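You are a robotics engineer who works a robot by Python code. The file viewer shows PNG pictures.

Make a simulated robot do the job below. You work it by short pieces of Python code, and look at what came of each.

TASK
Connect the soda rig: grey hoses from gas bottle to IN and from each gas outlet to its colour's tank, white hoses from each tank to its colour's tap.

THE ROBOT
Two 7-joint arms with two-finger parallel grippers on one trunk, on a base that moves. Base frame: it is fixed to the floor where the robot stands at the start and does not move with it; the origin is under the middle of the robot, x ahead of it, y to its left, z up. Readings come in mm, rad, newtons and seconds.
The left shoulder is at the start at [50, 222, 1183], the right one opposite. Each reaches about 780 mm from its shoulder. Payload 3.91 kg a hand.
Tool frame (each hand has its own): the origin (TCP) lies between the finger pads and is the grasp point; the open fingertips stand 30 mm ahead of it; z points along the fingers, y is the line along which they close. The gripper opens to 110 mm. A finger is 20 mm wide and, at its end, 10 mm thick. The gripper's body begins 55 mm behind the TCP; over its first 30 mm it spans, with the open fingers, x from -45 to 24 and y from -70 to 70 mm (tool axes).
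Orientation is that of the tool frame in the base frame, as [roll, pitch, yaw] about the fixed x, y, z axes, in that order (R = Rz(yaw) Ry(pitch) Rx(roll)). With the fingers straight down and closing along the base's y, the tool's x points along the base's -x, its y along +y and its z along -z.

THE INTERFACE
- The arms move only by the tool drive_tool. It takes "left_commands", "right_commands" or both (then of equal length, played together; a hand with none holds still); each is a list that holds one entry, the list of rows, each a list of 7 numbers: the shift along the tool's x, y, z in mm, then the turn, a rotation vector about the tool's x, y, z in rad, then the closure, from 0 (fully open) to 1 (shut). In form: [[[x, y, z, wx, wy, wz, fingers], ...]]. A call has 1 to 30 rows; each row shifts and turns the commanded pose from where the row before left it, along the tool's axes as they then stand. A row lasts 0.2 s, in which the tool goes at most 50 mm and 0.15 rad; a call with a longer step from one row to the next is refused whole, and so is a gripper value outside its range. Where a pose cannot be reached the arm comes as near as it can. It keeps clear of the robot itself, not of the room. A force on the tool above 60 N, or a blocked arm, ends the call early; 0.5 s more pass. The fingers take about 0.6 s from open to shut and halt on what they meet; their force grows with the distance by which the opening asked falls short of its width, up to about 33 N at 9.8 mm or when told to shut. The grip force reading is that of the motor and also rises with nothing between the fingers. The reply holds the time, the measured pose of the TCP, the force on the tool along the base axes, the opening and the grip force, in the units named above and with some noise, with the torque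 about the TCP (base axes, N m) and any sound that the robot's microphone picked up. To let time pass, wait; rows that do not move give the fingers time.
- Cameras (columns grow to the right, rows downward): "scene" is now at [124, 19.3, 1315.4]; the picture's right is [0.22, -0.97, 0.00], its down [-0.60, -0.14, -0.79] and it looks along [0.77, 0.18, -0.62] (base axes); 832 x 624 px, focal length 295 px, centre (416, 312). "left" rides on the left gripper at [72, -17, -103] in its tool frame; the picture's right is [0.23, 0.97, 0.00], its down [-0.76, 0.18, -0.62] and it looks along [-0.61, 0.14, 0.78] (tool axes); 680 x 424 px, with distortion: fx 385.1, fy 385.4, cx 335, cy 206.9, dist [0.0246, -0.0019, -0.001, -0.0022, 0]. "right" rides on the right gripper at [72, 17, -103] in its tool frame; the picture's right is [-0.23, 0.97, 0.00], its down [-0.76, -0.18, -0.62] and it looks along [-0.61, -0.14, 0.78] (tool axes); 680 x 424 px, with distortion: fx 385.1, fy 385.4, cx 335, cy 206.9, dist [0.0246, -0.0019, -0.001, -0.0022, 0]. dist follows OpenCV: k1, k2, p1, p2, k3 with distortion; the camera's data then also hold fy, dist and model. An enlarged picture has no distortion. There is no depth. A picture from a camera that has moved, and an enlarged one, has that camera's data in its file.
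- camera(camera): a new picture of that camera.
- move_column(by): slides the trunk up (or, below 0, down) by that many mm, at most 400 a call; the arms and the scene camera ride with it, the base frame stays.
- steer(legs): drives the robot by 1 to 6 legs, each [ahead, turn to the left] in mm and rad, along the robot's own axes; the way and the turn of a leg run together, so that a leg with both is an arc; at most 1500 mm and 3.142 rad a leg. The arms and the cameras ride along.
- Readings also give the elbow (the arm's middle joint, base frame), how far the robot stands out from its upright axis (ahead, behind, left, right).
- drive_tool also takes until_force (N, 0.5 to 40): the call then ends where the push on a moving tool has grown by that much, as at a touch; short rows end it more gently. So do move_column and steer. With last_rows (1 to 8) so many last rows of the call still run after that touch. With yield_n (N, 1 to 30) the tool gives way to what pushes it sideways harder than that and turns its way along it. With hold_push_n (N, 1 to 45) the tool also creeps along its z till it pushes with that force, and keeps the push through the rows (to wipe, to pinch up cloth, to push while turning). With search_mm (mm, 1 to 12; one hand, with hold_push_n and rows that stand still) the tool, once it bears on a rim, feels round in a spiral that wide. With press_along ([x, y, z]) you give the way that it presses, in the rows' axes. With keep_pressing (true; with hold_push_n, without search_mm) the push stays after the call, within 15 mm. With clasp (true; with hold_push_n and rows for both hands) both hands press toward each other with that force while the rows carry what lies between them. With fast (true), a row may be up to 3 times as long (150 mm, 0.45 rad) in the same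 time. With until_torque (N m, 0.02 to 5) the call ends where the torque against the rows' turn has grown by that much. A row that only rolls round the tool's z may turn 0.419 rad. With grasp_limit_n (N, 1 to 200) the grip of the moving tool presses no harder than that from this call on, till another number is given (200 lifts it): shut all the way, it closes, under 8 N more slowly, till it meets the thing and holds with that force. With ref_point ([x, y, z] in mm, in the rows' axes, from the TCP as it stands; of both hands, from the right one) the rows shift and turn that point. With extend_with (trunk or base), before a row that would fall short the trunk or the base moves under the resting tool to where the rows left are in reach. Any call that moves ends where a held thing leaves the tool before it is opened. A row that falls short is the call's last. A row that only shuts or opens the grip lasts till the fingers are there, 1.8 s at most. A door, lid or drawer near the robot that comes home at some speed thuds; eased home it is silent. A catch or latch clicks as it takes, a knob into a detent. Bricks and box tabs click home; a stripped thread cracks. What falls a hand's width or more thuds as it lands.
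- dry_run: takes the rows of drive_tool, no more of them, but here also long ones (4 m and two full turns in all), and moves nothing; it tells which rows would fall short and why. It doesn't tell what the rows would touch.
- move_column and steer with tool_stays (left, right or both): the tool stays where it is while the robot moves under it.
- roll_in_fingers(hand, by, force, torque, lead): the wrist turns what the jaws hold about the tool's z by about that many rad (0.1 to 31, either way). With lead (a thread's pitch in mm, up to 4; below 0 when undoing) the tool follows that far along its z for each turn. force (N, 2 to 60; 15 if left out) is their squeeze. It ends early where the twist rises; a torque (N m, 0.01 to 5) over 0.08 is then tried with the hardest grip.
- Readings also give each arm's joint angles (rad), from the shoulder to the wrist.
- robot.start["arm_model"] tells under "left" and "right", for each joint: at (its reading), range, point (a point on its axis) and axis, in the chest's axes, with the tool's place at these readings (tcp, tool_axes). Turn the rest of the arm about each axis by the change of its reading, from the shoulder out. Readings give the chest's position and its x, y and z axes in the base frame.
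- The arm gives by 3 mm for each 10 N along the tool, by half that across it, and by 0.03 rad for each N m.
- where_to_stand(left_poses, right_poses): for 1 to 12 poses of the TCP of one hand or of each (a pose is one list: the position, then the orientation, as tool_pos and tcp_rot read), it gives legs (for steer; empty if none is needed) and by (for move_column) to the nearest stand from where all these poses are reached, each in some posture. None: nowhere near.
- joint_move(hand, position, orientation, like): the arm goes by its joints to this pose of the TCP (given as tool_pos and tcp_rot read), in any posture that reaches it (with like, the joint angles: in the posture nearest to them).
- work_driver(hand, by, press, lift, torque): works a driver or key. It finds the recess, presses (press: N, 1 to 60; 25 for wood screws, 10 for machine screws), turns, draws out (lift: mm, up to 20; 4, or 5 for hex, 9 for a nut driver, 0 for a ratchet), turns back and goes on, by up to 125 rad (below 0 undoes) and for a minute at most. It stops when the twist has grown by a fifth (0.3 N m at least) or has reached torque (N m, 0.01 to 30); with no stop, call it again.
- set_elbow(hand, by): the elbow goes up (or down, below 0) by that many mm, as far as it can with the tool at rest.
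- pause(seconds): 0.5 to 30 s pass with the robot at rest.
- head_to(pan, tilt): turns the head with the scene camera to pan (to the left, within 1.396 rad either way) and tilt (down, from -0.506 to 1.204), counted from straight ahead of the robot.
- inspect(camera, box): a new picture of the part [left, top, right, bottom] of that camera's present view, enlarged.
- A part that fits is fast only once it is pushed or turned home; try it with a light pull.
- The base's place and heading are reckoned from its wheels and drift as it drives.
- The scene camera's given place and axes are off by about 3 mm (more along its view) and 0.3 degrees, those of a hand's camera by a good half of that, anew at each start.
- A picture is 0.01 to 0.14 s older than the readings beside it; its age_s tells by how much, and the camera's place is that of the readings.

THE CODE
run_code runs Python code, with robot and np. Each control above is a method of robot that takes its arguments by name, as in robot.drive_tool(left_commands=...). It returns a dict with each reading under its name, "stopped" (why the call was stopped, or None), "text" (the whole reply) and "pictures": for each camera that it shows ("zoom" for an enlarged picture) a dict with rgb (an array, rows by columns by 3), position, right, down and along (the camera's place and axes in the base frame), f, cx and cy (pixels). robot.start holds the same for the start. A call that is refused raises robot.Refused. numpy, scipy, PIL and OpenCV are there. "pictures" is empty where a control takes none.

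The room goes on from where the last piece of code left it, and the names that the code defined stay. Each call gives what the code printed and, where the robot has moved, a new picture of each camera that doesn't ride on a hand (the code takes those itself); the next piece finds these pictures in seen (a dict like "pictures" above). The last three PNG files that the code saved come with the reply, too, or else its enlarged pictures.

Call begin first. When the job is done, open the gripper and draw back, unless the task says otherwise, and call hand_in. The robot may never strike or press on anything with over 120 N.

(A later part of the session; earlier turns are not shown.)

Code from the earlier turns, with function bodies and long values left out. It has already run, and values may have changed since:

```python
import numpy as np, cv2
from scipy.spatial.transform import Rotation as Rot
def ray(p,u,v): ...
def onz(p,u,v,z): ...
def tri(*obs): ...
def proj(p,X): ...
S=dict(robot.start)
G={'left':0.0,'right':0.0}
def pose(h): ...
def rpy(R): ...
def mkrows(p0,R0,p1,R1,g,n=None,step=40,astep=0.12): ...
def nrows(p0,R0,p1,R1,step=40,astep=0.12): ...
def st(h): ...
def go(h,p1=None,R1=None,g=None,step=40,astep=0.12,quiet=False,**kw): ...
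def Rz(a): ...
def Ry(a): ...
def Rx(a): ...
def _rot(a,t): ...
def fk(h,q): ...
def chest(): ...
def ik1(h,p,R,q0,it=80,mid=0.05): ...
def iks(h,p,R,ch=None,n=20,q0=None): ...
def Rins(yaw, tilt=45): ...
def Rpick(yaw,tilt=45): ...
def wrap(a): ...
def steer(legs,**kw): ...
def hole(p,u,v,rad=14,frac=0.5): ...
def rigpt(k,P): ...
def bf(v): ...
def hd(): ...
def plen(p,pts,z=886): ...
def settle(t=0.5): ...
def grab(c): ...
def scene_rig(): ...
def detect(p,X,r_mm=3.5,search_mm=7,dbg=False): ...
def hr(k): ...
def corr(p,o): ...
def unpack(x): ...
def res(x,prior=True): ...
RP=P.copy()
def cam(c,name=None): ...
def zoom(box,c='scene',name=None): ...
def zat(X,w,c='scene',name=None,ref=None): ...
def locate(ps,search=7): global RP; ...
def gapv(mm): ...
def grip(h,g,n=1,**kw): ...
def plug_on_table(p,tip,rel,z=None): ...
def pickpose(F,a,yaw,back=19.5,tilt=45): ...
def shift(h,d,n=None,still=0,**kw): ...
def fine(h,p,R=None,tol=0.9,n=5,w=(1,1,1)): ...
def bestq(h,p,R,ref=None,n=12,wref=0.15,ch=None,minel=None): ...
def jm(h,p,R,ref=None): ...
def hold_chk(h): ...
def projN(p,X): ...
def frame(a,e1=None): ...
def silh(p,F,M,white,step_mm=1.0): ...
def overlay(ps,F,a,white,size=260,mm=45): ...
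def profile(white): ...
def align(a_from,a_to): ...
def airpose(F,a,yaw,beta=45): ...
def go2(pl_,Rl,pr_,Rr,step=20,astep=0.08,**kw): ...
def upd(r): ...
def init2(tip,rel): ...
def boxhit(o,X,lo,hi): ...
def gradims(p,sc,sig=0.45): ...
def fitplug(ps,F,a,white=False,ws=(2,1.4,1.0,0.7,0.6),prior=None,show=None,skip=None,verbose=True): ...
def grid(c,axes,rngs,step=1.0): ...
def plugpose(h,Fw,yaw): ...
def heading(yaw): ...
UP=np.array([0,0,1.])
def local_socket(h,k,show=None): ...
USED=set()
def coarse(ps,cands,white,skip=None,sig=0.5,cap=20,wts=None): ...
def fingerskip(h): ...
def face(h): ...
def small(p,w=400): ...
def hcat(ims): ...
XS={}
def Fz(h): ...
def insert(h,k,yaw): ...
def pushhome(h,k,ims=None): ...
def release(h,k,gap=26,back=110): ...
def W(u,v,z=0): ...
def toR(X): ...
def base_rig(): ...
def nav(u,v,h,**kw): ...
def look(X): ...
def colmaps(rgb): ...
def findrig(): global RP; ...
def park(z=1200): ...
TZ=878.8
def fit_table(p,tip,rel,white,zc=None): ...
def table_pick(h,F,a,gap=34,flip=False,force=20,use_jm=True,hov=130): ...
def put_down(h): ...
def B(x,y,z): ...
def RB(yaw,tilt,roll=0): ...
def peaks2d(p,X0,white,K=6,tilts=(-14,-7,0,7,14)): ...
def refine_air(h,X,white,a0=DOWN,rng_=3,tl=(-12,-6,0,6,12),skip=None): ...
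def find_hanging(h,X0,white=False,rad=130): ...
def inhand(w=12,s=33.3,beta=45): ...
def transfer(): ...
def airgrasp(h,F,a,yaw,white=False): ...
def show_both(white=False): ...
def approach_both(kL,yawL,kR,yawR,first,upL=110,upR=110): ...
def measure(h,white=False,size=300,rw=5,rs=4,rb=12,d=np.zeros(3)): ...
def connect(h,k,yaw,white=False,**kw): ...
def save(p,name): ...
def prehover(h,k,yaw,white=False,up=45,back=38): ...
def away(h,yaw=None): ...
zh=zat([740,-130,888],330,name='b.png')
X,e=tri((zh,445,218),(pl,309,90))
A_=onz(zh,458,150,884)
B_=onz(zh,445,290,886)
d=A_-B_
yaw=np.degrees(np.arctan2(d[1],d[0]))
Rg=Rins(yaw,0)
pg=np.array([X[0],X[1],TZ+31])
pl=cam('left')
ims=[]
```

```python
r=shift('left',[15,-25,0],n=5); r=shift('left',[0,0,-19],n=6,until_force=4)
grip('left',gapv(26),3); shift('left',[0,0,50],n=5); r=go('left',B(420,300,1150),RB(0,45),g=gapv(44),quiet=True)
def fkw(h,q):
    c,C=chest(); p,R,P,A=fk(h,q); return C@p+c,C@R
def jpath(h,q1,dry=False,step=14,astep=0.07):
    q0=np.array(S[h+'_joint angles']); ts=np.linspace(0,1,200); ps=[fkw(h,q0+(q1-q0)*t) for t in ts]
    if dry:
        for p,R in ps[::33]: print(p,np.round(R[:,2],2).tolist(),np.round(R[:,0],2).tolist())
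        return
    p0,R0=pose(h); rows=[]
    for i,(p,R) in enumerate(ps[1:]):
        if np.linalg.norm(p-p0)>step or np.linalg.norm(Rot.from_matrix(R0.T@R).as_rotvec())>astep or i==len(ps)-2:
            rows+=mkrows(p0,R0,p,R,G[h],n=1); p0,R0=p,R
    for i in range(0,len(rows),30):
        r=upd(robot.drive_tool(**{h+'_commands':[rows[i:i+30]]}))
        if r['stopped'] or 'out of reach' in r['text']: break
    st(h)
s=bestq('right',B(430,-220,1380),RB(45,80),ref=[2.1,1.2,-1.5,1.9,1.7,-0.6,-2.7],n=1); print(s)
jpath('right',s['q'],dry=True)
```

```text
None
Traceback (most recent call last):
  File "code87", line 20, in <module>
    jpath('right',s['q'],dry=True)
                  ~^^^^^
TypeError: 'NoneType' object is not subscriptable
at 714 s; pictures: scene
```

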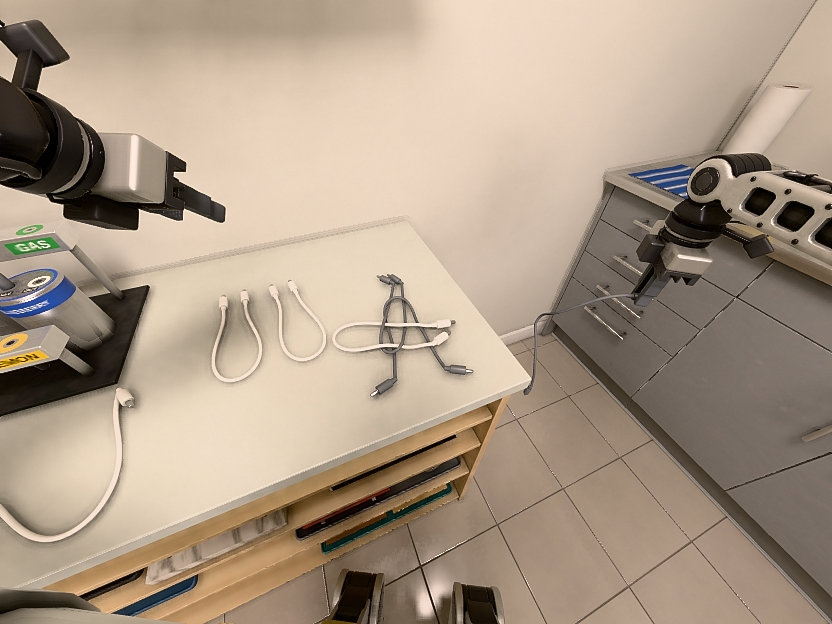

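```python
qh=np.array([2.27,0.94,-1.58,2.0,-1.42+np.pi,-0.44,0.44-np.pi])
qm=np.array([2.25,1.15,-1.55,1.5,1.7,-0.7,-2.2])
jpath('right',qm,dry=True); print(fkw('right',qh)[0],B(430,-50,1390))
```

```text
[ 578.5 -518.1  959.2] [-0.0, -0.0, -1.0] [-0.62, -0.79, 0.01]
[ 611.1 -530.9 1030.4] [0.25, -0.07, -0.97] [-0.45, -0.89, -0.05]
[ 632.9 -536.6 1109.3] [0.48, -0.12, -0.87] [-0.26, -0.96, -0.02]
[ 642.2 -534.8 1193.2] [0.68, -0.15, -0.72] [-0.1, -0.99, 0.11]
[ 637.6 -525.4 1278.8] [0.84, -0.16, -0.52] [-0.01, -0.96, 0.29]
[ 618.8 -508.5 1362.8] [0.94, -0.15, -0.29] [0.01, -0.87, 0.49]
[ 585.9 -484.8 1441.6] [0.99, -0.11, -0.05] [-0.05, -0.74, 0.67]
[ 605.6 -173.9 1393.1] [ 609.4 -171.4 1389.9]
at 714 s; pictures: none, as the robot has not moved
```

```python
jpath('right',qm); hold_chk('right'); jpath('right',qh); hold_chk('right')
r=go('right',B(430,-50,1390),RB(55,85),step=12,astep=0.06)
r=go('left',B(400,280,1200),RB(0,45),quiet=True)
nav(-715,-300,0)
def view_left():
    go('left',B(385,100,1050),RB(-75,65),g=gapv(44),quiet=True); look(B(420,-30,970)); settle(4)
view_left(); F,a=find_hanging('left',B(420,-30,980))
```

```text
right p [ 585.1 -485.3 1446.4] z [0.99, -0.12, -0.05] x [-0.05, -0.74, 0.68] F [0.7, 0.5, -0.2] gap 13.4 gf 19.0 q [1.86, 1.1, -1.01, 1.5, 1.51, -0.88, -2.2]
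right p [ 602.2 -173.9 1393.6] z [0.88, 0.48, -0.08] x [0.06, 0.05, 1.0] F [0.1, 0.4, -0.4] gap 13.4 gf 19.0 q [1.84, 0.88, -1.06, 2.01, 1.54, -0.71, -2.68]
err 3.0 0.004 right p [ 608.3 -168.6 1392. ] z [0.88, 0.47, -0.09] x [0.08, 0.04, 1.0] F [0.3, -0.6, -0.9] gap 13.4 gf 19.6 q [1.85, 0.86, -1.07, 2.0, 1.51, -0.72, -2.65]
base [175.1, 279.1, -0.0] chest [174.9, 278.6, 1187.0]
in rig frame [-715.6 -304.3   -1.1]
found [646.  230.6 976.2] score 1.76
plug F [645.8 230.5 964.3] a [0.013, -0.009, -1.0] inl [1.0, 0.74]
at 747 s; pictures: scene, a.png
```

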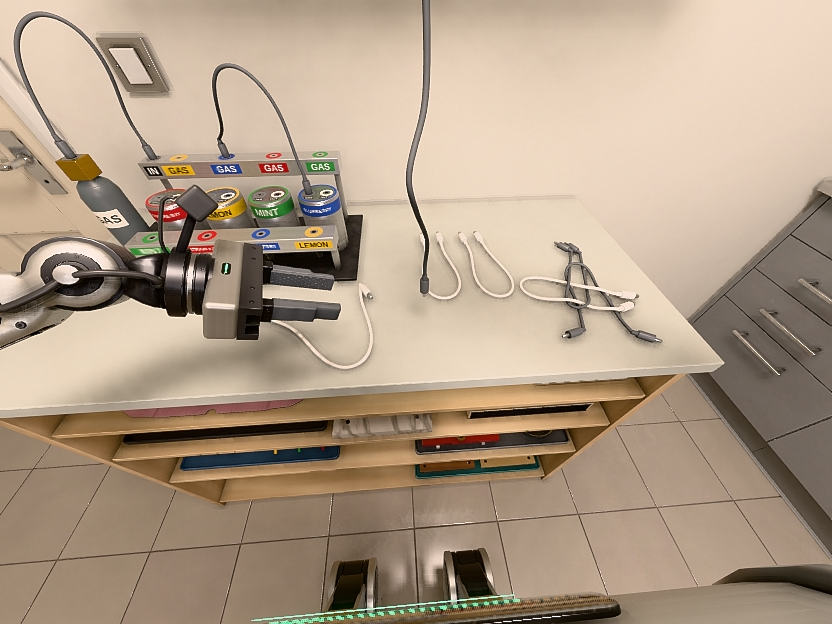

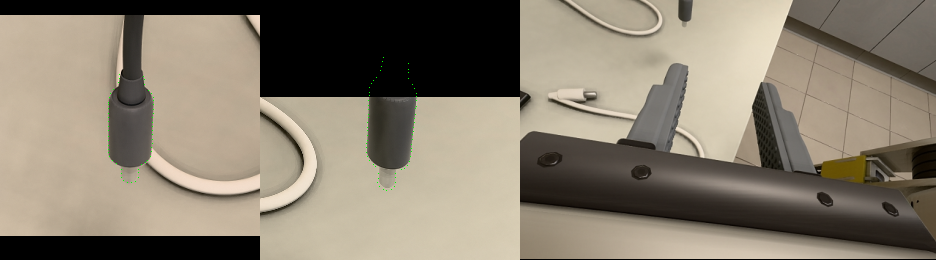

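```python
QN=[1.3,1.4,-0.8,2.2,-1.7,1.5,0.76]
def unflip(h):
    if S[h+'_joint angles'][5]<0 or S[h+'_joint angles'][4]>0:
        s=1 if h=='left' else -1
        p,R=pose(h); go(h,B(400,s*380,1180),R,quiet=True)
        upd(robot.joint_move(hand=h,position=B(420,s*360,1200).tolist(),orientation=rpy(RB(0,45)),like=QN)); st(h)
def go2(pl_,Rl,pr_,Rr,step=20,astep=0.08,**kw):
    a0,A0=pose('left');b0,B0=pose('right')
    pl_=a0 if pl_ is None else np.array(pl_,float); pr_=b0 if pr_ is None else np.array(pr_,float); Rl=A0 if Rl is None else Rl; Rr=B0 if Rr is None else Rr
    n=max(nrows(a0,A0,pl_,Rl,step,astep),nrows(b0,B0,pr_,Rr,step,astep))
    L=mkrows(a0,A0,pl_,Rl,G['left'],n=n);Rw=mkrows(b0,B0,pr_,Rr,G['right'],n=n)
    for i in range(0,n,30):
        r=upd(robot.drive_tool(left_commands=[L[i:i+30]],right_commands=[Rw[i:i+30]],**kw))
        if r['stopped']: break
    ok=True
    for h,p in(('left',pl_),('right',pr_)):
        e=np.linalg.norm(pose(h)[0]-p)
        if e>8: print('err %.1f'%e,end=' '); st(h); ok=False
    return ok and not r['stopped']
def go(h,p1=None,R1=None,g=None,step=40,astep=0.12,quiet=False,**kw):
    p0,R0=pose(h)
    p1=p0 if p1 is None else np.array(p1,float); R1=R0 if R1 is None else R1
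    if g is not None: G[h]=g
    rows=mkrows(p0,R0,p1,R1,G[h],step=step,astep=astep)
    for i in range(0,len(rows),30):
        r=upd(robot.drive_tool(**{h+'_commands':[rows[i:i+30]]},**kw))
        if r['stopped'] or 'out of reach' in r['text']: break
    p,R=pose(h); e=np.linalg.norm(p-p1); ea=np.linalg.norm(Rot.from_matrix(R.T@R1).as_rotvec())
    if not quiet or e>8 or ea>0.04: print('err %.1f %.3f'%(e,ea),end=' '); st(h)
    return r
def transfer():
    ok=go2(B(400,70,1110),RB(-30,45),B(450,-110,1280),RB(50,80,50))
    ok=ok and go2(B(440,80,1230),RB(-15,45),B(470,-130,1170),RB(55,75,95))
    ok=ok and go2(B(440,60,1310),RB(-5,45),B(460,-70,1030),RB(65,70,160))
    if not(ok and hold_chk('left') and hold_chk('right')): return False
    grip('right',gapv(44),3); p0,R0=pose('right'); go('right',p0-R0[:,2]*85,R0,step=20,quiet=True)
    if S['right_joint angles'][4]>0: unflip('right')
    else: go('right',B(400,-190,1090),RB(60,65,80),quiet=True)
    go('right',B(400,-150,1110),RB(55,68),quiet=True)
    look(B(460,-10,1020)); settle(5); return True
ok=airgrasp('left',F,a,hd()-35); print(ok)
if ok:
    ok=transfer()
    if ok: F,a=find_hanging('right',B(460,-10,1010))
```

```text
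moved [0.7 0. ] score 0.89
left p [635.9 237.9 997.3] z [0.59, -0.41, -0.69] x [0.57, -0.4, 0.72] F [0.2, 0.1, 0.2] gap 13.4 gf 32.7 q [1.08, 0.38, -1.26, 1.98, -2.56, 1.3, 0.86]
in hand [-14.8   0.4  32.3]
True
right p [ 595.2  -81.4 1199. ] z [0.71, -0.0, -0.71] x [0.71, -0.0, 0.71] F [-0.1, 0.2, -0.1] gap 43.3 gf 0.0 q [1.06, 1.48, -0.48, 2.18, -1.77, 1.46, 0.66]
found [ 575.3  258.9 1040.6] score 1.85
plug F [ 578.4  260.2 1029.6] a [0.055, 0.197, -0.979] inl [0.95, 0.97]
at 788 s; pictures: scene, a.png
```

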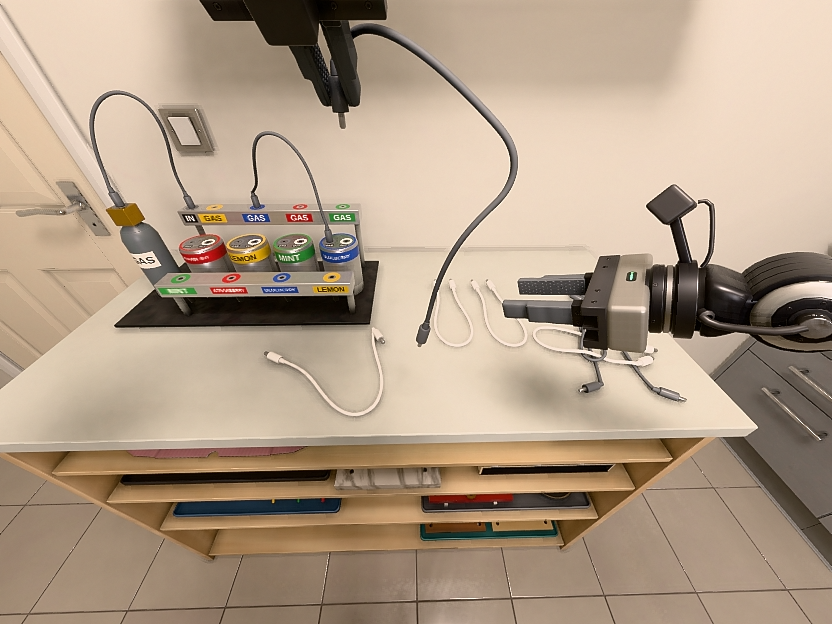

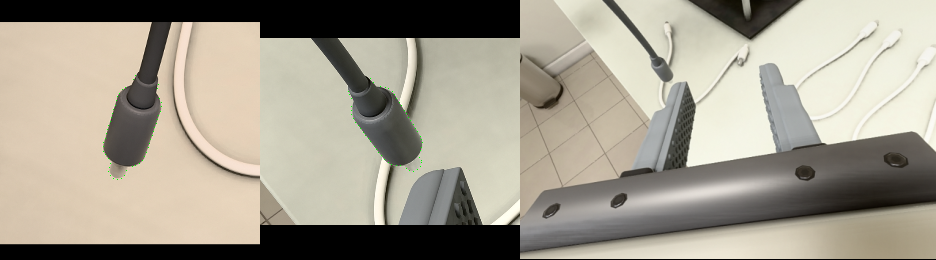

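```python
r=go('left',B(490,60,1300),RB(20,45),step=6,astep=0.03); settle(5)
F,a=find_hanging('right',B(490,-10,1010))
if F is not None:
    ok=airgrasp('right',F,a,hd()+15); print(ok)
    if ok: show_both()
```

```text
err 2.8 0.005 left p [ 664.7  338.9 1298.4] z [0.66, 0.25, -0.71] x [0.66, 0.24, 0.71] F [0.9, 0.1, -0.7] gap 13.4 gf 33.0 q [2.25, 0.27, -1.58, 1.53, -1.72, 1.77, 1.5]
found [ 655.7  251.8 1029.5] score 1.90
plug F [ 653.3  254.6 1016.7] a [-0.059, 0.203, -0.977] inl [0.95, 0.87]
 moved [5.3 3.8] score 1.00
 moved [-0.7 -0.8] score 0.95
right p [ 649.3  242.5 1049.3] z [0.65, 0.32, -0.69] x [0.72, 0.04, 0.69] F [0.2, 0.0, 0.4] gap 13.1 gf 33.2 q [1.04, 0.5, -1.01, 2.09, -2.48, 1.48, 1.1]
in hand [-16.1  -0.7  32.3]
True
left in hand [-14.3  -0.4  30.6] beta 45.1 ay -0.020 w 11.6 clear 3.5 score 0.44 [0.94, 0.91] 
right in hand [-13.7  -2.   31.6] beta 43.5 ay 0.027 w 12.3 clear 3.6 score 0.43 [0.94, 0.5]
at 818 s; pictures: scene, a.png
```

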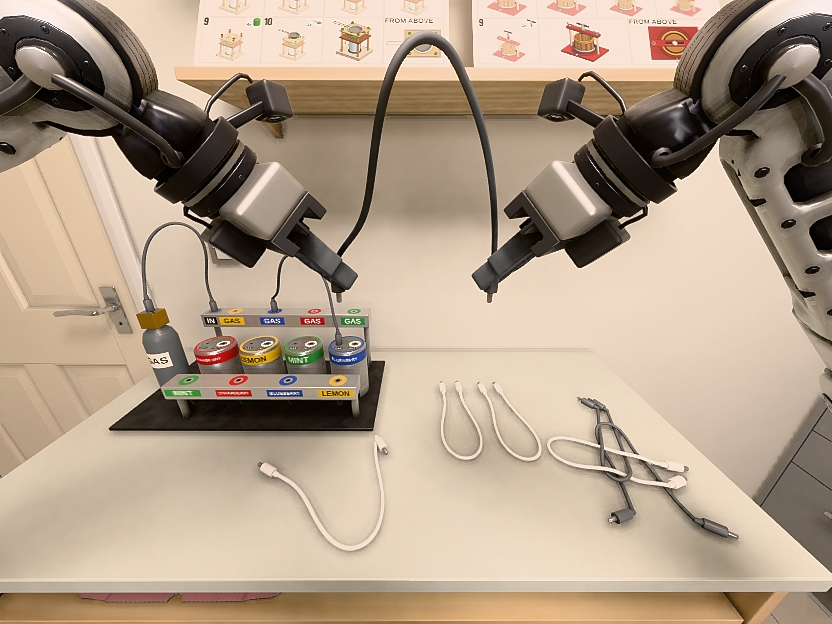

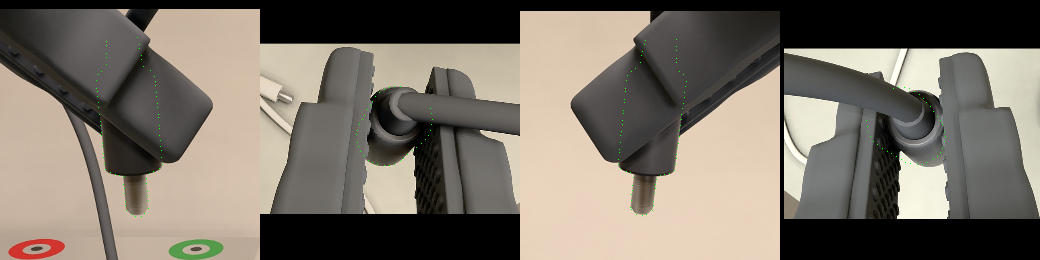

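```python
findrig(); nav(-662,50,-8); findrig(); print(np.array(base_rig()))
yawL=RP[3]-3; yawR=RP[3]+20
def hover_both(PL,yawL,PR_,yawR):
    pL,RL=plugpose('left',PL,yawL); pR,RR=plugpose('right',PR_,yawR); return go2(pL,RL,pR,RR)
print(hover_both(W(-90,170,1200),yawL,W(-110,-20,1200),yawR))
print(hover_both(W(10,152,1130),yawL,W(-80,-20,1170),yawR))
look(rigpt('My',RP)+UP*40)
print(prehover('left','My',yawL))
```

```text
coarse rig [900.  580.7   1.8   0. ] score 6.3
rig [900.09, 580.94, 1.79, -0.08] 18 rms 0.17
base [250.2, 642.9, -0.156] chest [250.9, 642.2, 1185.9]
in rig frame [-649.3   60.3   -8.8]
coarse rig [912.1 565.9   1.8  -1.1] score 6.0
rig [910.57, 565.6, 1.89, -0.89] 17 rms 0.04
[-660.8   66.3   -8. ]
True
True
socket offsets {'My': [-0.5, 0.1], 'Mr': [-0.4, 0.6]} -> [-0.5  0.1  0. ]
left in hand [-14.8  -0.   31.8] beta 42.3 ay -0.012 w 11.4 clear 4.6 score 0.45 [1.0, 0.96] 
True
at 840 s; pictures: scene, a.png, l.png
```

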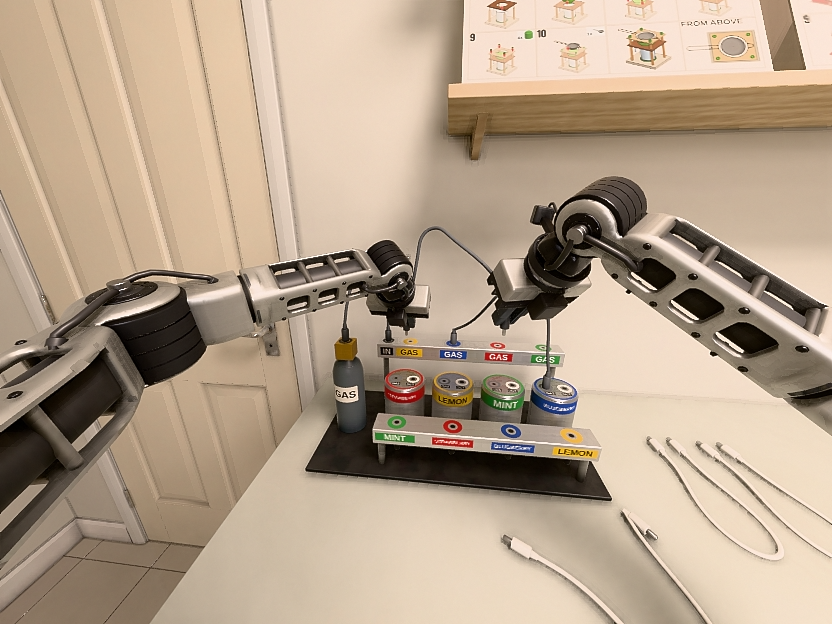

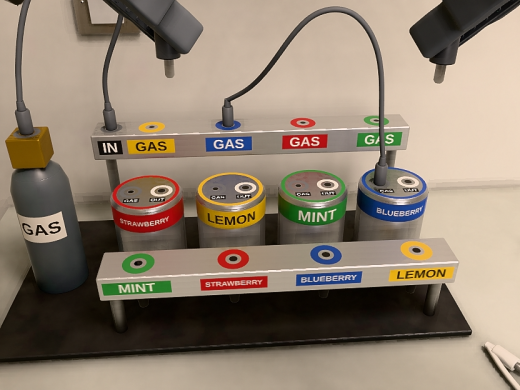

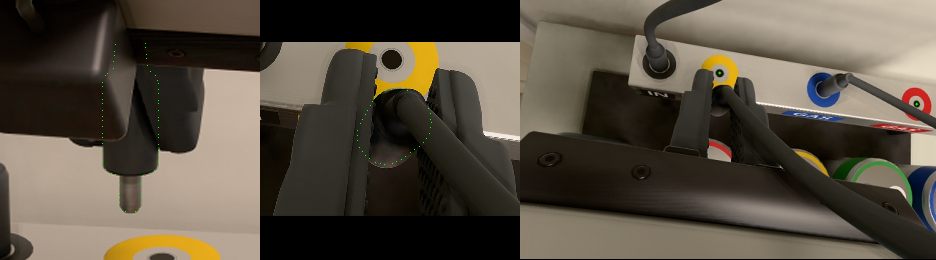

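```python
def pushhome(h,k,ims=None):
    X=XS[k]; ims=ims or []; snapped=False; log=[]
    for i in range(6):
        f=np.array(S[h+'_ft_force']); lat=np.clip(f[:2]*0.12,-0.6,0.6)*(np.linalg.norm(f[:2])>2.5)
        dz=12 if i==0 else 4
        r=shift(h,[*lat,-dz],n=dz,still=3); d=face(h)-X; snapped|='snap' in r['text']; log.append('push z%.1f F%.0f'%(d[2],Fz(h)))
        if snapped or Fz(h)>24 or r['stopped']: break
    ims.append(small(zat(X+UP*15,70),240)); save(hcat(ims),'a.png')
    if not snapped: print(log,'NO SNAP',d,S[h+'_ft_force']); return False
    for i in range(6):
        f=np.array(S[h+'_ft_force']); lat=np.clip(f[:2]*0.15,-0.8,0.8)*(np.linalg.norm(f[:2])>2.5)
        r=shift(h,[*lat,float(np.clip((Fz(h)+3.5)*0.6,1,8))],n=3,still=3); d=face(h)-X; log.append('pull z%.1f F%.1f'%(d[2],Fz(h)))
        if Fz(h)<-2.5 or d[2]>4: break
    ok=Fz(h)<-2 and d[2]<3
    if ok: shift(h,[0,0,Fz(h)*0.6],n=2,still=1); USED.add(k)
    print(log,k,'SEATED' if ok else 'LOOSE?'); return ok
def insert(h,k,yaw):
    X=XS[k]; ims=[]
    p,R=plugpose(h,X+UP*27,yaw); r=go(h,p,R,step=10,quiet=True)
    if r['stopped']: return False
    p,R=plugpose(h,X+UP*19.5,yaw); fine(h,p,R,tol=0.7,w=(1,1,0.3)); print('hover',face(h)-X,S[h+'_ft_force'])
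    ims.append(small(zat(X+UP*15,70),240))
    r=shift(h,[0,0,-14],n=14,until_force=6); d=face(h)-X; print('entered',d,S[h+'_ft_force'])
    ims.append(small(zat(X+UP*15,70),240)); save(hcat(ims),'a.png')
    if d[2]>11.5: print('not in the hole yet'); return False
    return pushhome(h,k,ims)
def retreat(h,k,yaw,gap=26):
    grip(h,gapv(gap),3); p0,R0=pose(h)
    r=shift(h,-R0[:,2]*45,n=8,until_force=5)
    if not r['stopped']: r=shift(h,-R0[:,2]*65,n=10,until_force=5)
    if not r['stopped']: r=shift(h,-heading(yaw)*80+UP*20,n=10,until_force=5)
    return not r['stopped']
ok=insert('left','My',yawL)
if ok: ok=retreat('left','My',yawL)
```

```text
hover [ 0.3  0.4 20.2] [0.0, 0.3, -0.1]
entered [-0.5  0.3 10.5] [0.9, -0.8, 5.6]
  > heard: snap
['push z3.2 F11', 'push z-0.8 F12', 'pull z-0.8 F2.2', 'pull z-1.3 F-5.3'] My SEATED
at 866 s; pictures: scene, a.png
```

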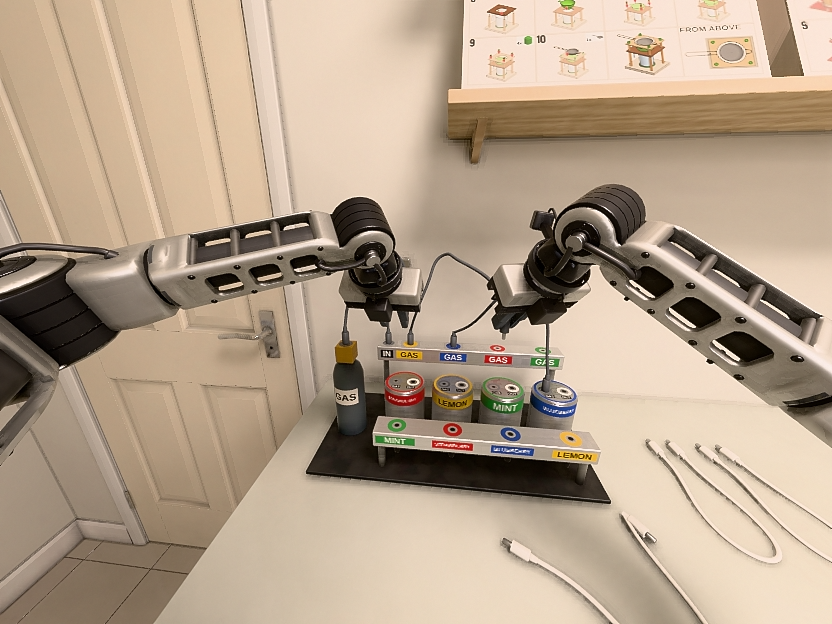

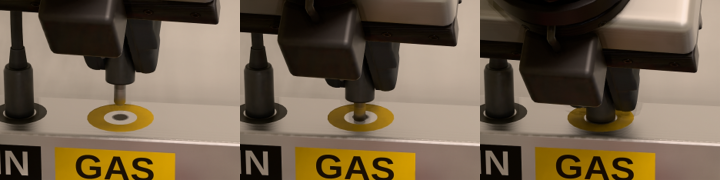

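```python
away('left'); look(rigpt('Gy',RP)+UP*60)
p,R=plugpose('right',W(-60,45,1110),yawR); go('right',p,R,step=15,quiet=True)
ok=connect('right','Gy',yawR)
if ok: ok=retreat('right','Gy',yawR)
if ok:
    away('right'); save(small(zat(W(30,20,1100),600),700),'b.png')
```

```text
socket offsets {'Or': [1.5, -2.0], 'Gy': [0.0, -1.4], 'Oy': [-0.1, -1.1], 'Gg': [-0.0, -0.5], 'Og': [-0.1, -0.0], 'Tg': [1.7, -1.4]} -> [ 0.2 -1.3  0. ]
right in hand [-13.4   1.8  31.6] beta 43.6 ay -0.008 w 12.5 clear 3.5 score 0.43 [1.0, 0.88] 
hover [ 0.1  0.4 18.8] [0.6, -0.5, 0.0]
entered [ 0.5 -0.4  7. ] [2.1, -0.2, 4.2]
  > heard: snap
['push z0.1 F11', 'pull z0.5 F0.1', 'pull z0.4 F-3.7'] Gy SEATED
at 903 s; pictures: scene, l.png, a.png, b.png
```

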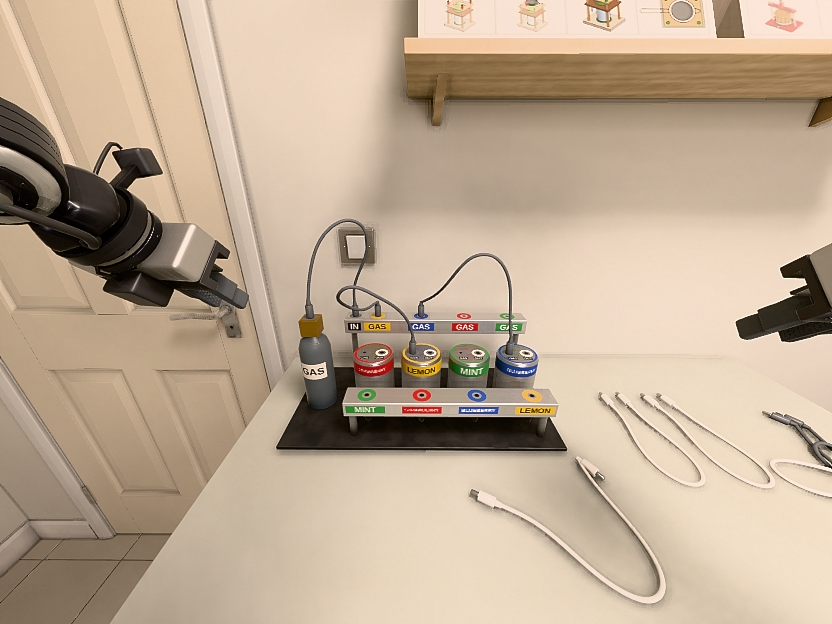

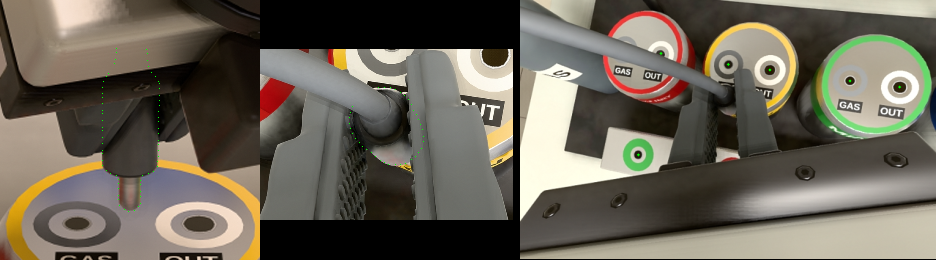

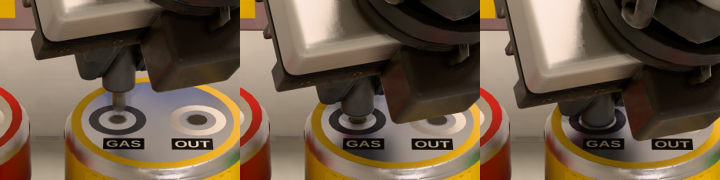

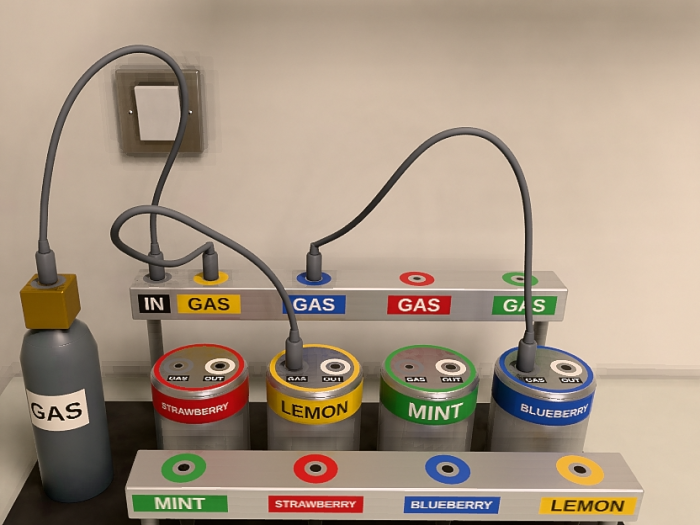

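```python
nav(-672,-570,12); look(W(-100,-680,880))
zh=zat(W(-130,-680,885),450,name='b.png'); print(np.array(base_rig()))
```

```text
STOPPED: stopped in leg 2: the robot was blocked (the scanner: something stands in the base's way); the commanded pose is now the measured one
base [243.7, 223.5, 1.556] chest [243.5, 223.3, 1182.3]
in rig frame [-661.7 -352.6   90. ]
[-661.7 -352.6   90. ]
at 916 s; pictures: scene, b.png
```

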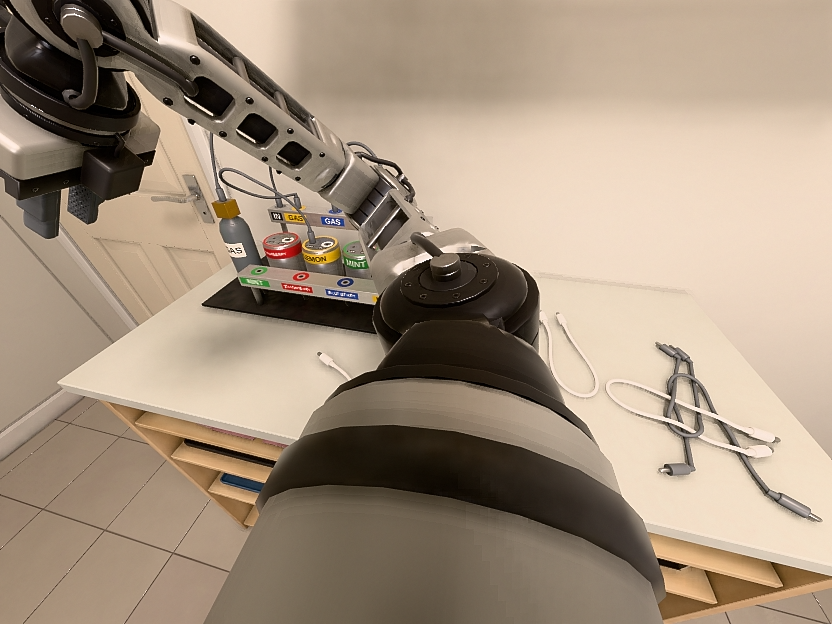

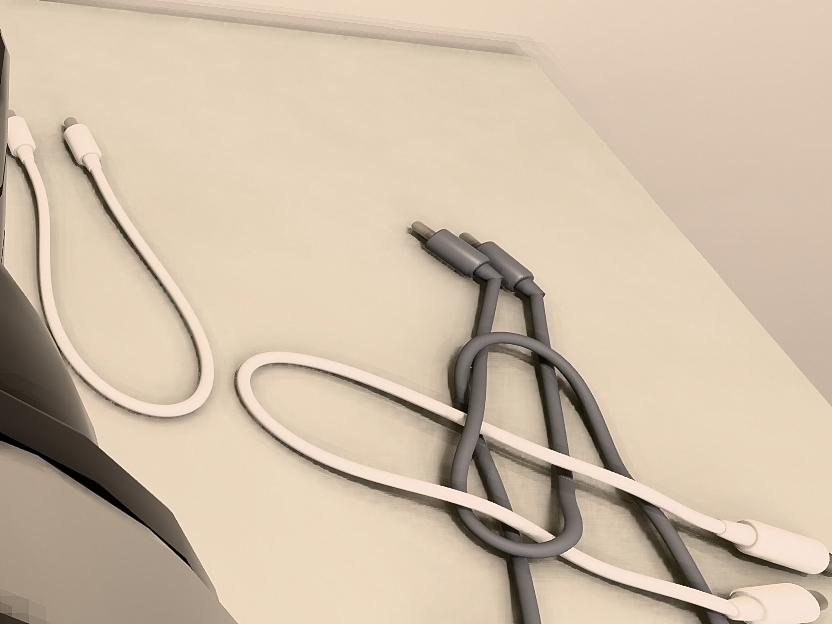

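```python
r=steer([[0,-1.57],[-90,0]]); findrig(); print(np.array(base_rig()))
def nav2(u,v,h,uu=-745):
    """travel on a lane farther from the counter, then drive straight in"""
    ub,vb,hb=base_rig()
    if ub>uu+20: steer([[-(ub-uu)/np.cos(np.radians(hb)),0]])
    L=(u-uu)/np.cos(np.radians(h))
    if L>15:
        nav(uu,v-L*np.sin(np.radians(h)),h); ub,vb,hb=base_rig(); steer([[(u-ub)/np.cos(np.radians(hb)),0]])
    else: nav(u,v,h)
nav2(-670,-560,12); look(W(-100,-680,880))
zh=zat(W(-130,-680,885),450,name='b.png'); print(np.array(base_rig()))
```

```text
base [153.2, 222.9, -0.021] chest [151.1, 225.2, 1183.8]
coarse rig [895.6 568.6   1.9  -1.9] score 5.7
rig [897.38, 568.5, 1.82, -1.43] 15 rms 0.15
[-737.5 -361.8    0.2]
base [121.1, 14.0, 0.072] chest [122.9, 16.5, 1183.9]
in rig frame [-760.4 -571.2    5.5]
base [212.7, 22.1, 0.066] chest [212.5, 22.1, 1184.2]
[-670.9 -563.2    5.4]
at 936 s; pictures: scene, a.png, b.png
```

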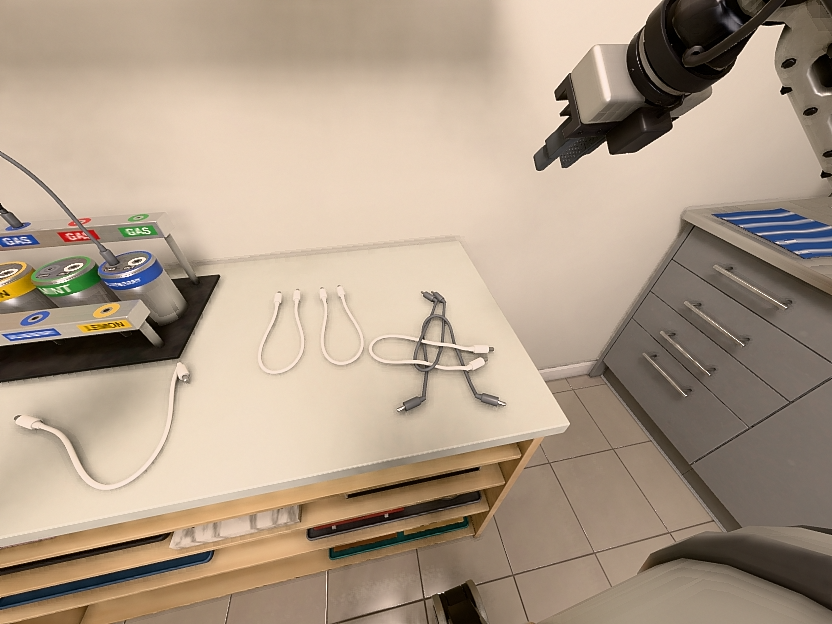

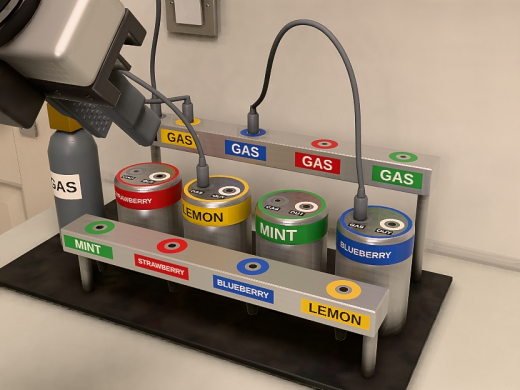

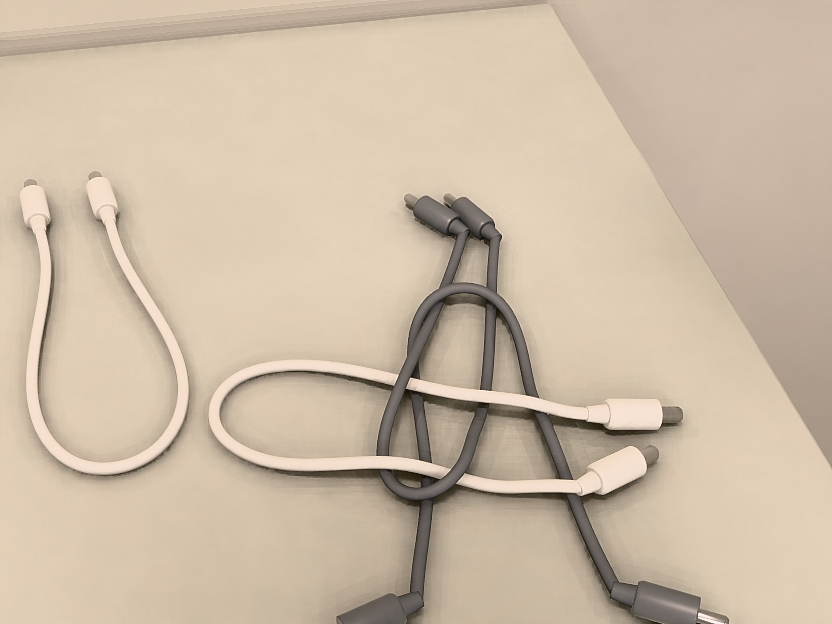

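```python
r=steer([[0,-0.27]]); look([700,-130,880]); zh=zat([700,-130,885],430,name='b.png')
```

```text
base [211.6, 22.0, -0.2] chest [212.6, 22.0, 1184.2]
at 940 s; pictures: scene, b.png
```

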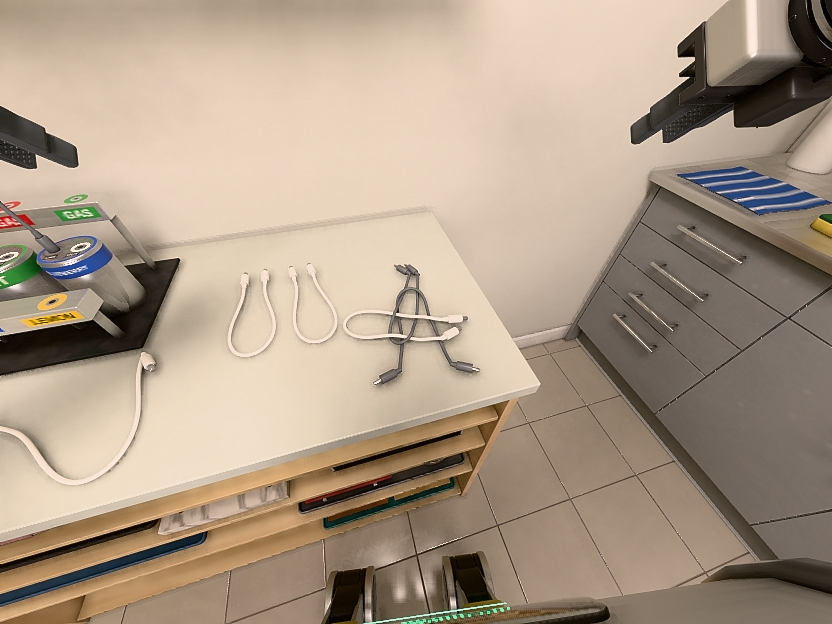

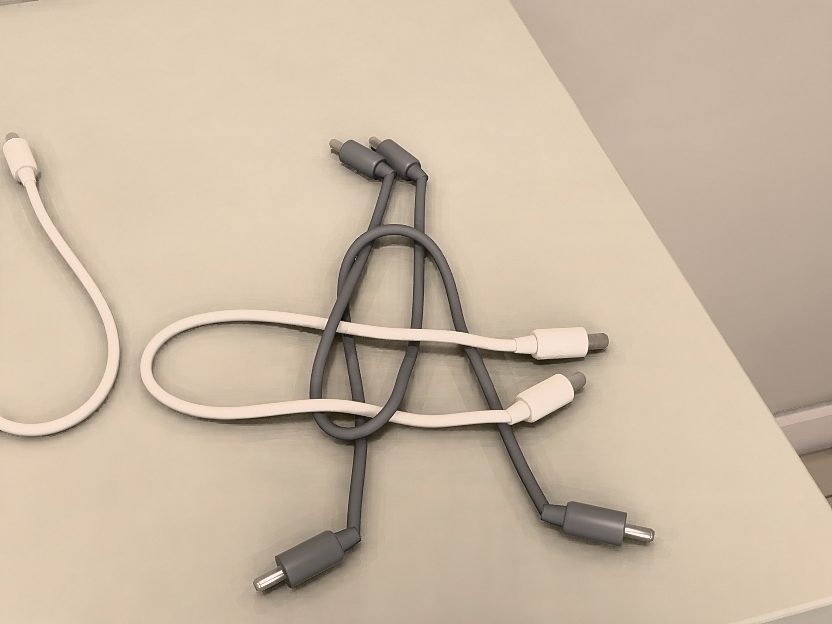

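```python
F1,a1,ov=fit_table(zh,(655,536),(545,513),False)
P1=onz(zh,255,411,883.5); d=onz(zh,205,412,882)-onz(zh,300,406,886); yawP=np.degrees(np.arctan2(d[1],d[0])); print(P1,yawP)
def pinch(h,P,yaw,gap=26,force=14,use_jm=True):
    R=Rins(yaw,0); pg=np.array([P[0],P[1],TZ+30])
    if use_jm: jm(h,pg+UP*130,R)
    go(h,pg+UP*40,R,g=gapv(gap),step=25,quiet=True); fine(h,pg+UP*28,R,tol=1.5,w=(1,1,0.2)); i0=cam(h)['rgb'][0:260,210:470]
    r=shift(h,[0,0,-21],n=6,until_force=5)
    if not r['stopped']: shift(h,[0,0,-12],n=12,until_force=4)
    print('touch',pose(h)[0][2]); shift(h,[0,0,-1.5],n=1,still=2); grip(h,gapv(14),2); grip(h,1.0,grasp_limit_n=force); st(h)
    i1=cam(h)['rgb'][0:260,210:470]; return hcat([i0,i1])
im=pinch('left',P1,yawP); r=shift('left',[0,0,12],n=3)
ok=table_pick('right',F1,a1); print(ok); save(im,'b.png')
```

```text
face [ 547.9 -177.4  886.3] yaw -121.4 len 48.2
plug F [ 547.2 -176.1  886.1] a [-0.569, -0.822, -0.018] inl [0.65]
[662.4 -37.3 883.5] 73.32443280315687
left p [ 662.1  -37.4 1038.9] z [0.0, 0.0, -1.0] x [0.29, 0.96, 0.0] F [0.1, -0.1, 0.2] gap 26.2 gf 0.0 q [1.9, 0.28, -1.86, 1.54, -1.25, 1.4, 2.66]
touch 910.7
left p [662.9 -38.2 910. ] z [-0.0, 0.0, -1.0] x [0.29, 0.96, -0.0] F [-2.3, 0.6, 7.0] gap 5.5 gf 14.1 q [1.69, 0.23, -2.01, 1.5, -1.42, 1.18, 2.69]
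right p [ 554.6 -165.7 1037.9] z [0.0, 0.0, -1.0] x [-0.57, -0.82, -0.0] F [0.2, -0.2, 0.0] gap 25.9 gf 0.1 q [1.7, 0.68, -1.57, 2.04, 1.7, -1.6, 0.2]
STOPPED: stopped in row 8 (right hand): the force on the tool changed by as much as was asked; the commanded pose now lies on the row's line, as far along as the tool go
touch at 909.8
right p [ 555.6 -163.9  931.9] z [0.01, -0.0, -1.0] x [-0.57, -0.82, -0.0] F [0.0, 0.2, -1.3] gap 13.6 gf 20.3 q [1.48, 0.66, -1.71, 2.02, 1.41, -1.43, 0.21]
True
at 970 s; pictures: scene, a.png, b.png
```

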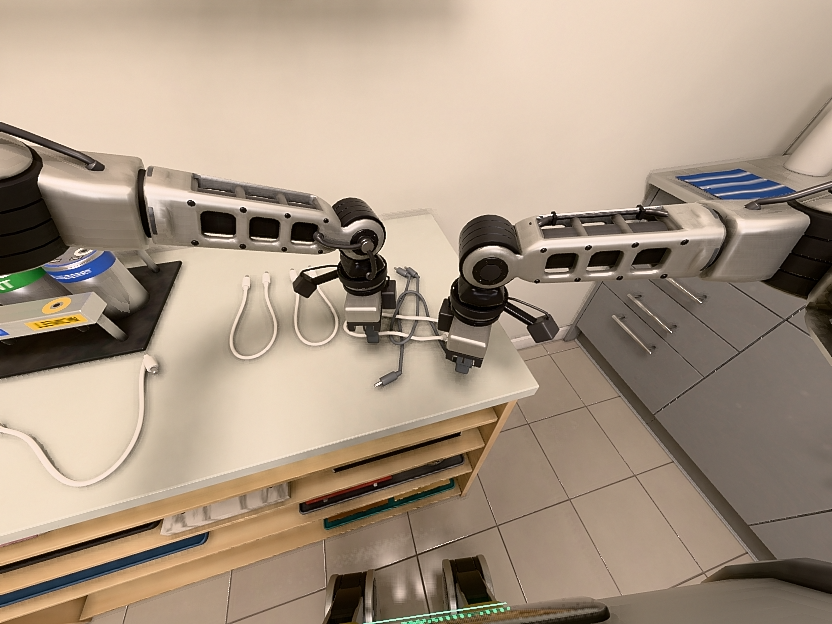

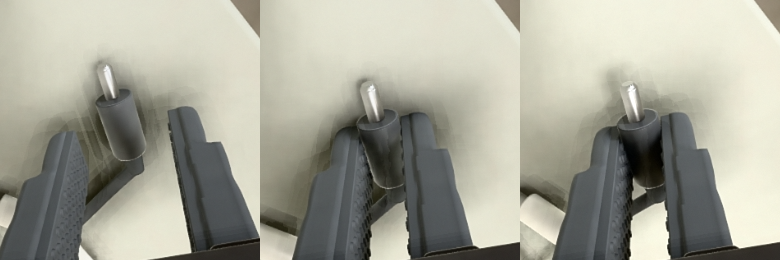

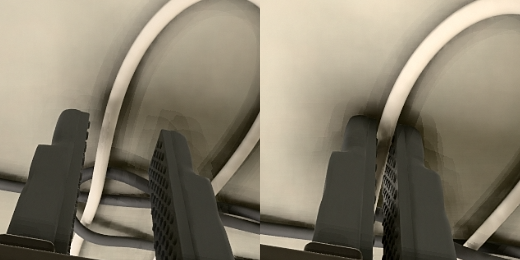

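```python
r=shift('right',[35,-45,0],n=6)
ims=[]
for d in ([-15,65,12],[-15,65,0],[-10,70,0]):
    r=shift('left',d,n=12,until_force=6); ims.append(small(zat([680,-60,890],500),400)); print(S['left_finger_gap'],S['right_finger_gap'])
    if r['stopped']: break
save(hcat(ims),'a.png')
```

```text
5.5 13.6
5.5 13.6
5.5 13.6
at 981 s; pictures: scene, a.png
```

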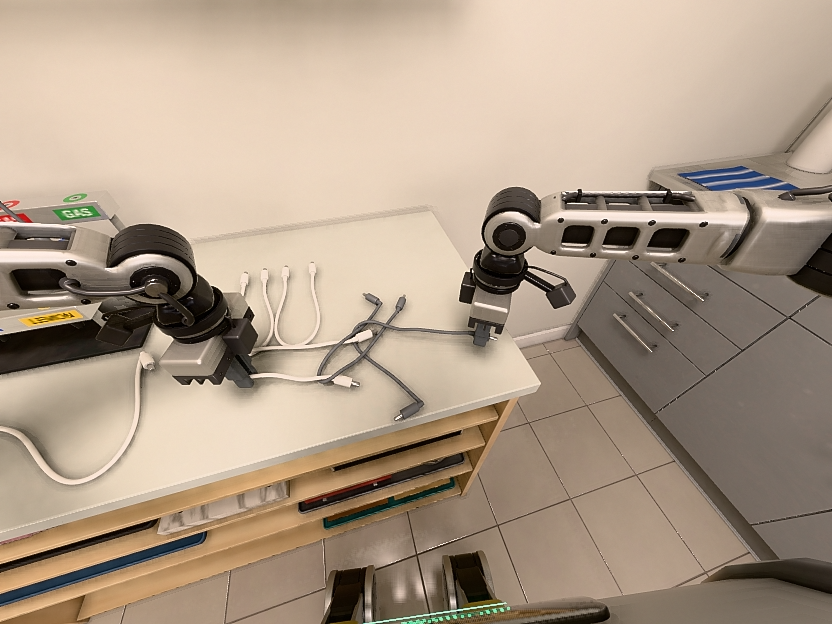

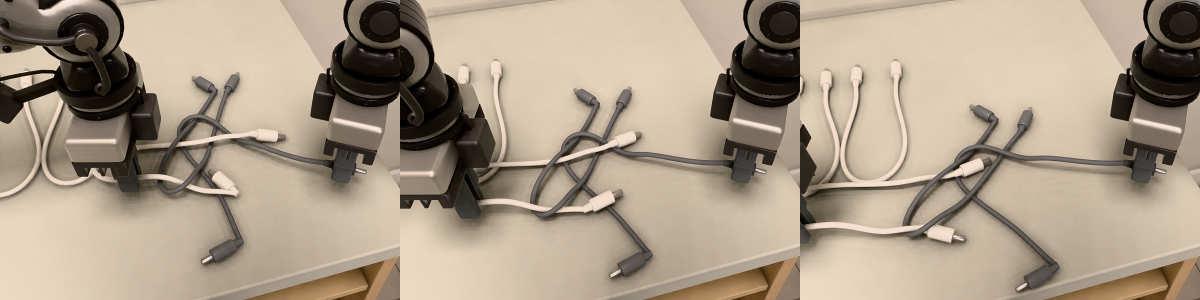

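```python
ims=[]
for d in ([-5,45,0],[-5,45,0]):
    r=shift('left',d,n=10,until_force=6); ims.append(small(zat([660,-20,890],500),500)); print(S['left_finger_gap'],S['right_finger_gap'])
    if r['stopped']: break
save(hcat(ims),'a.png')
```

```text
5.5 13.6
5.5 13.6
at 987 s; pictures: scene, a.png
```

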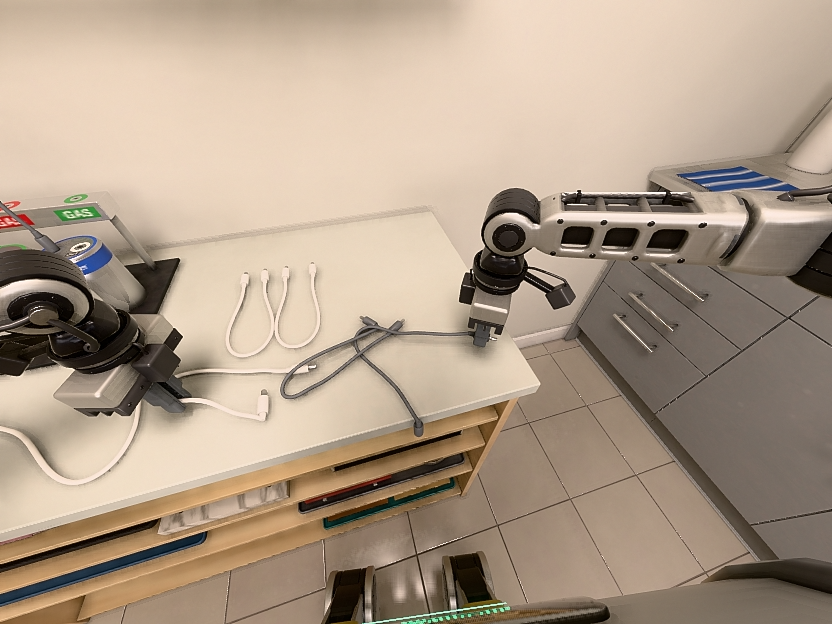

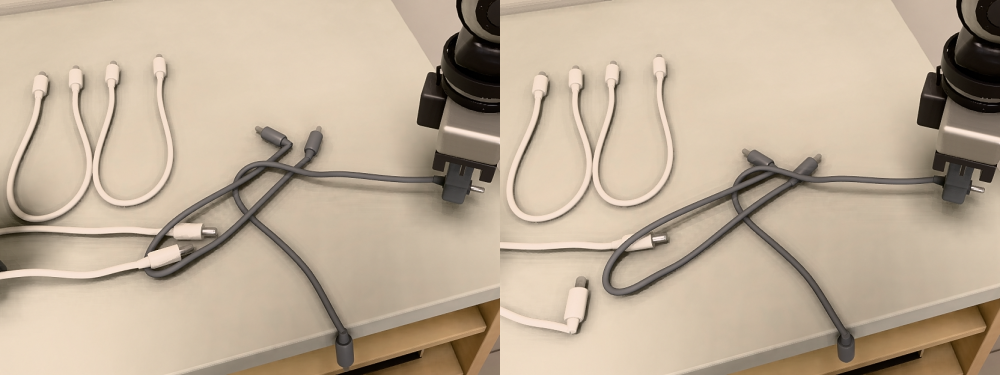

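```python
r=shift('left',[0,50,0],n=10,until_force=6); r=shift('left',[0,0,-21],n=6,until_force=4)
grip('left',gapv(20),3); shift('left',[0,0,50],n=5); r=go('left',[600,250,1080],Rins(20,20),quiet=True)
look([640,30,880]); zh=zat([640,30,885],500,name='b.png')
```

```text
at 997 s; pictures: scene, b.png
```

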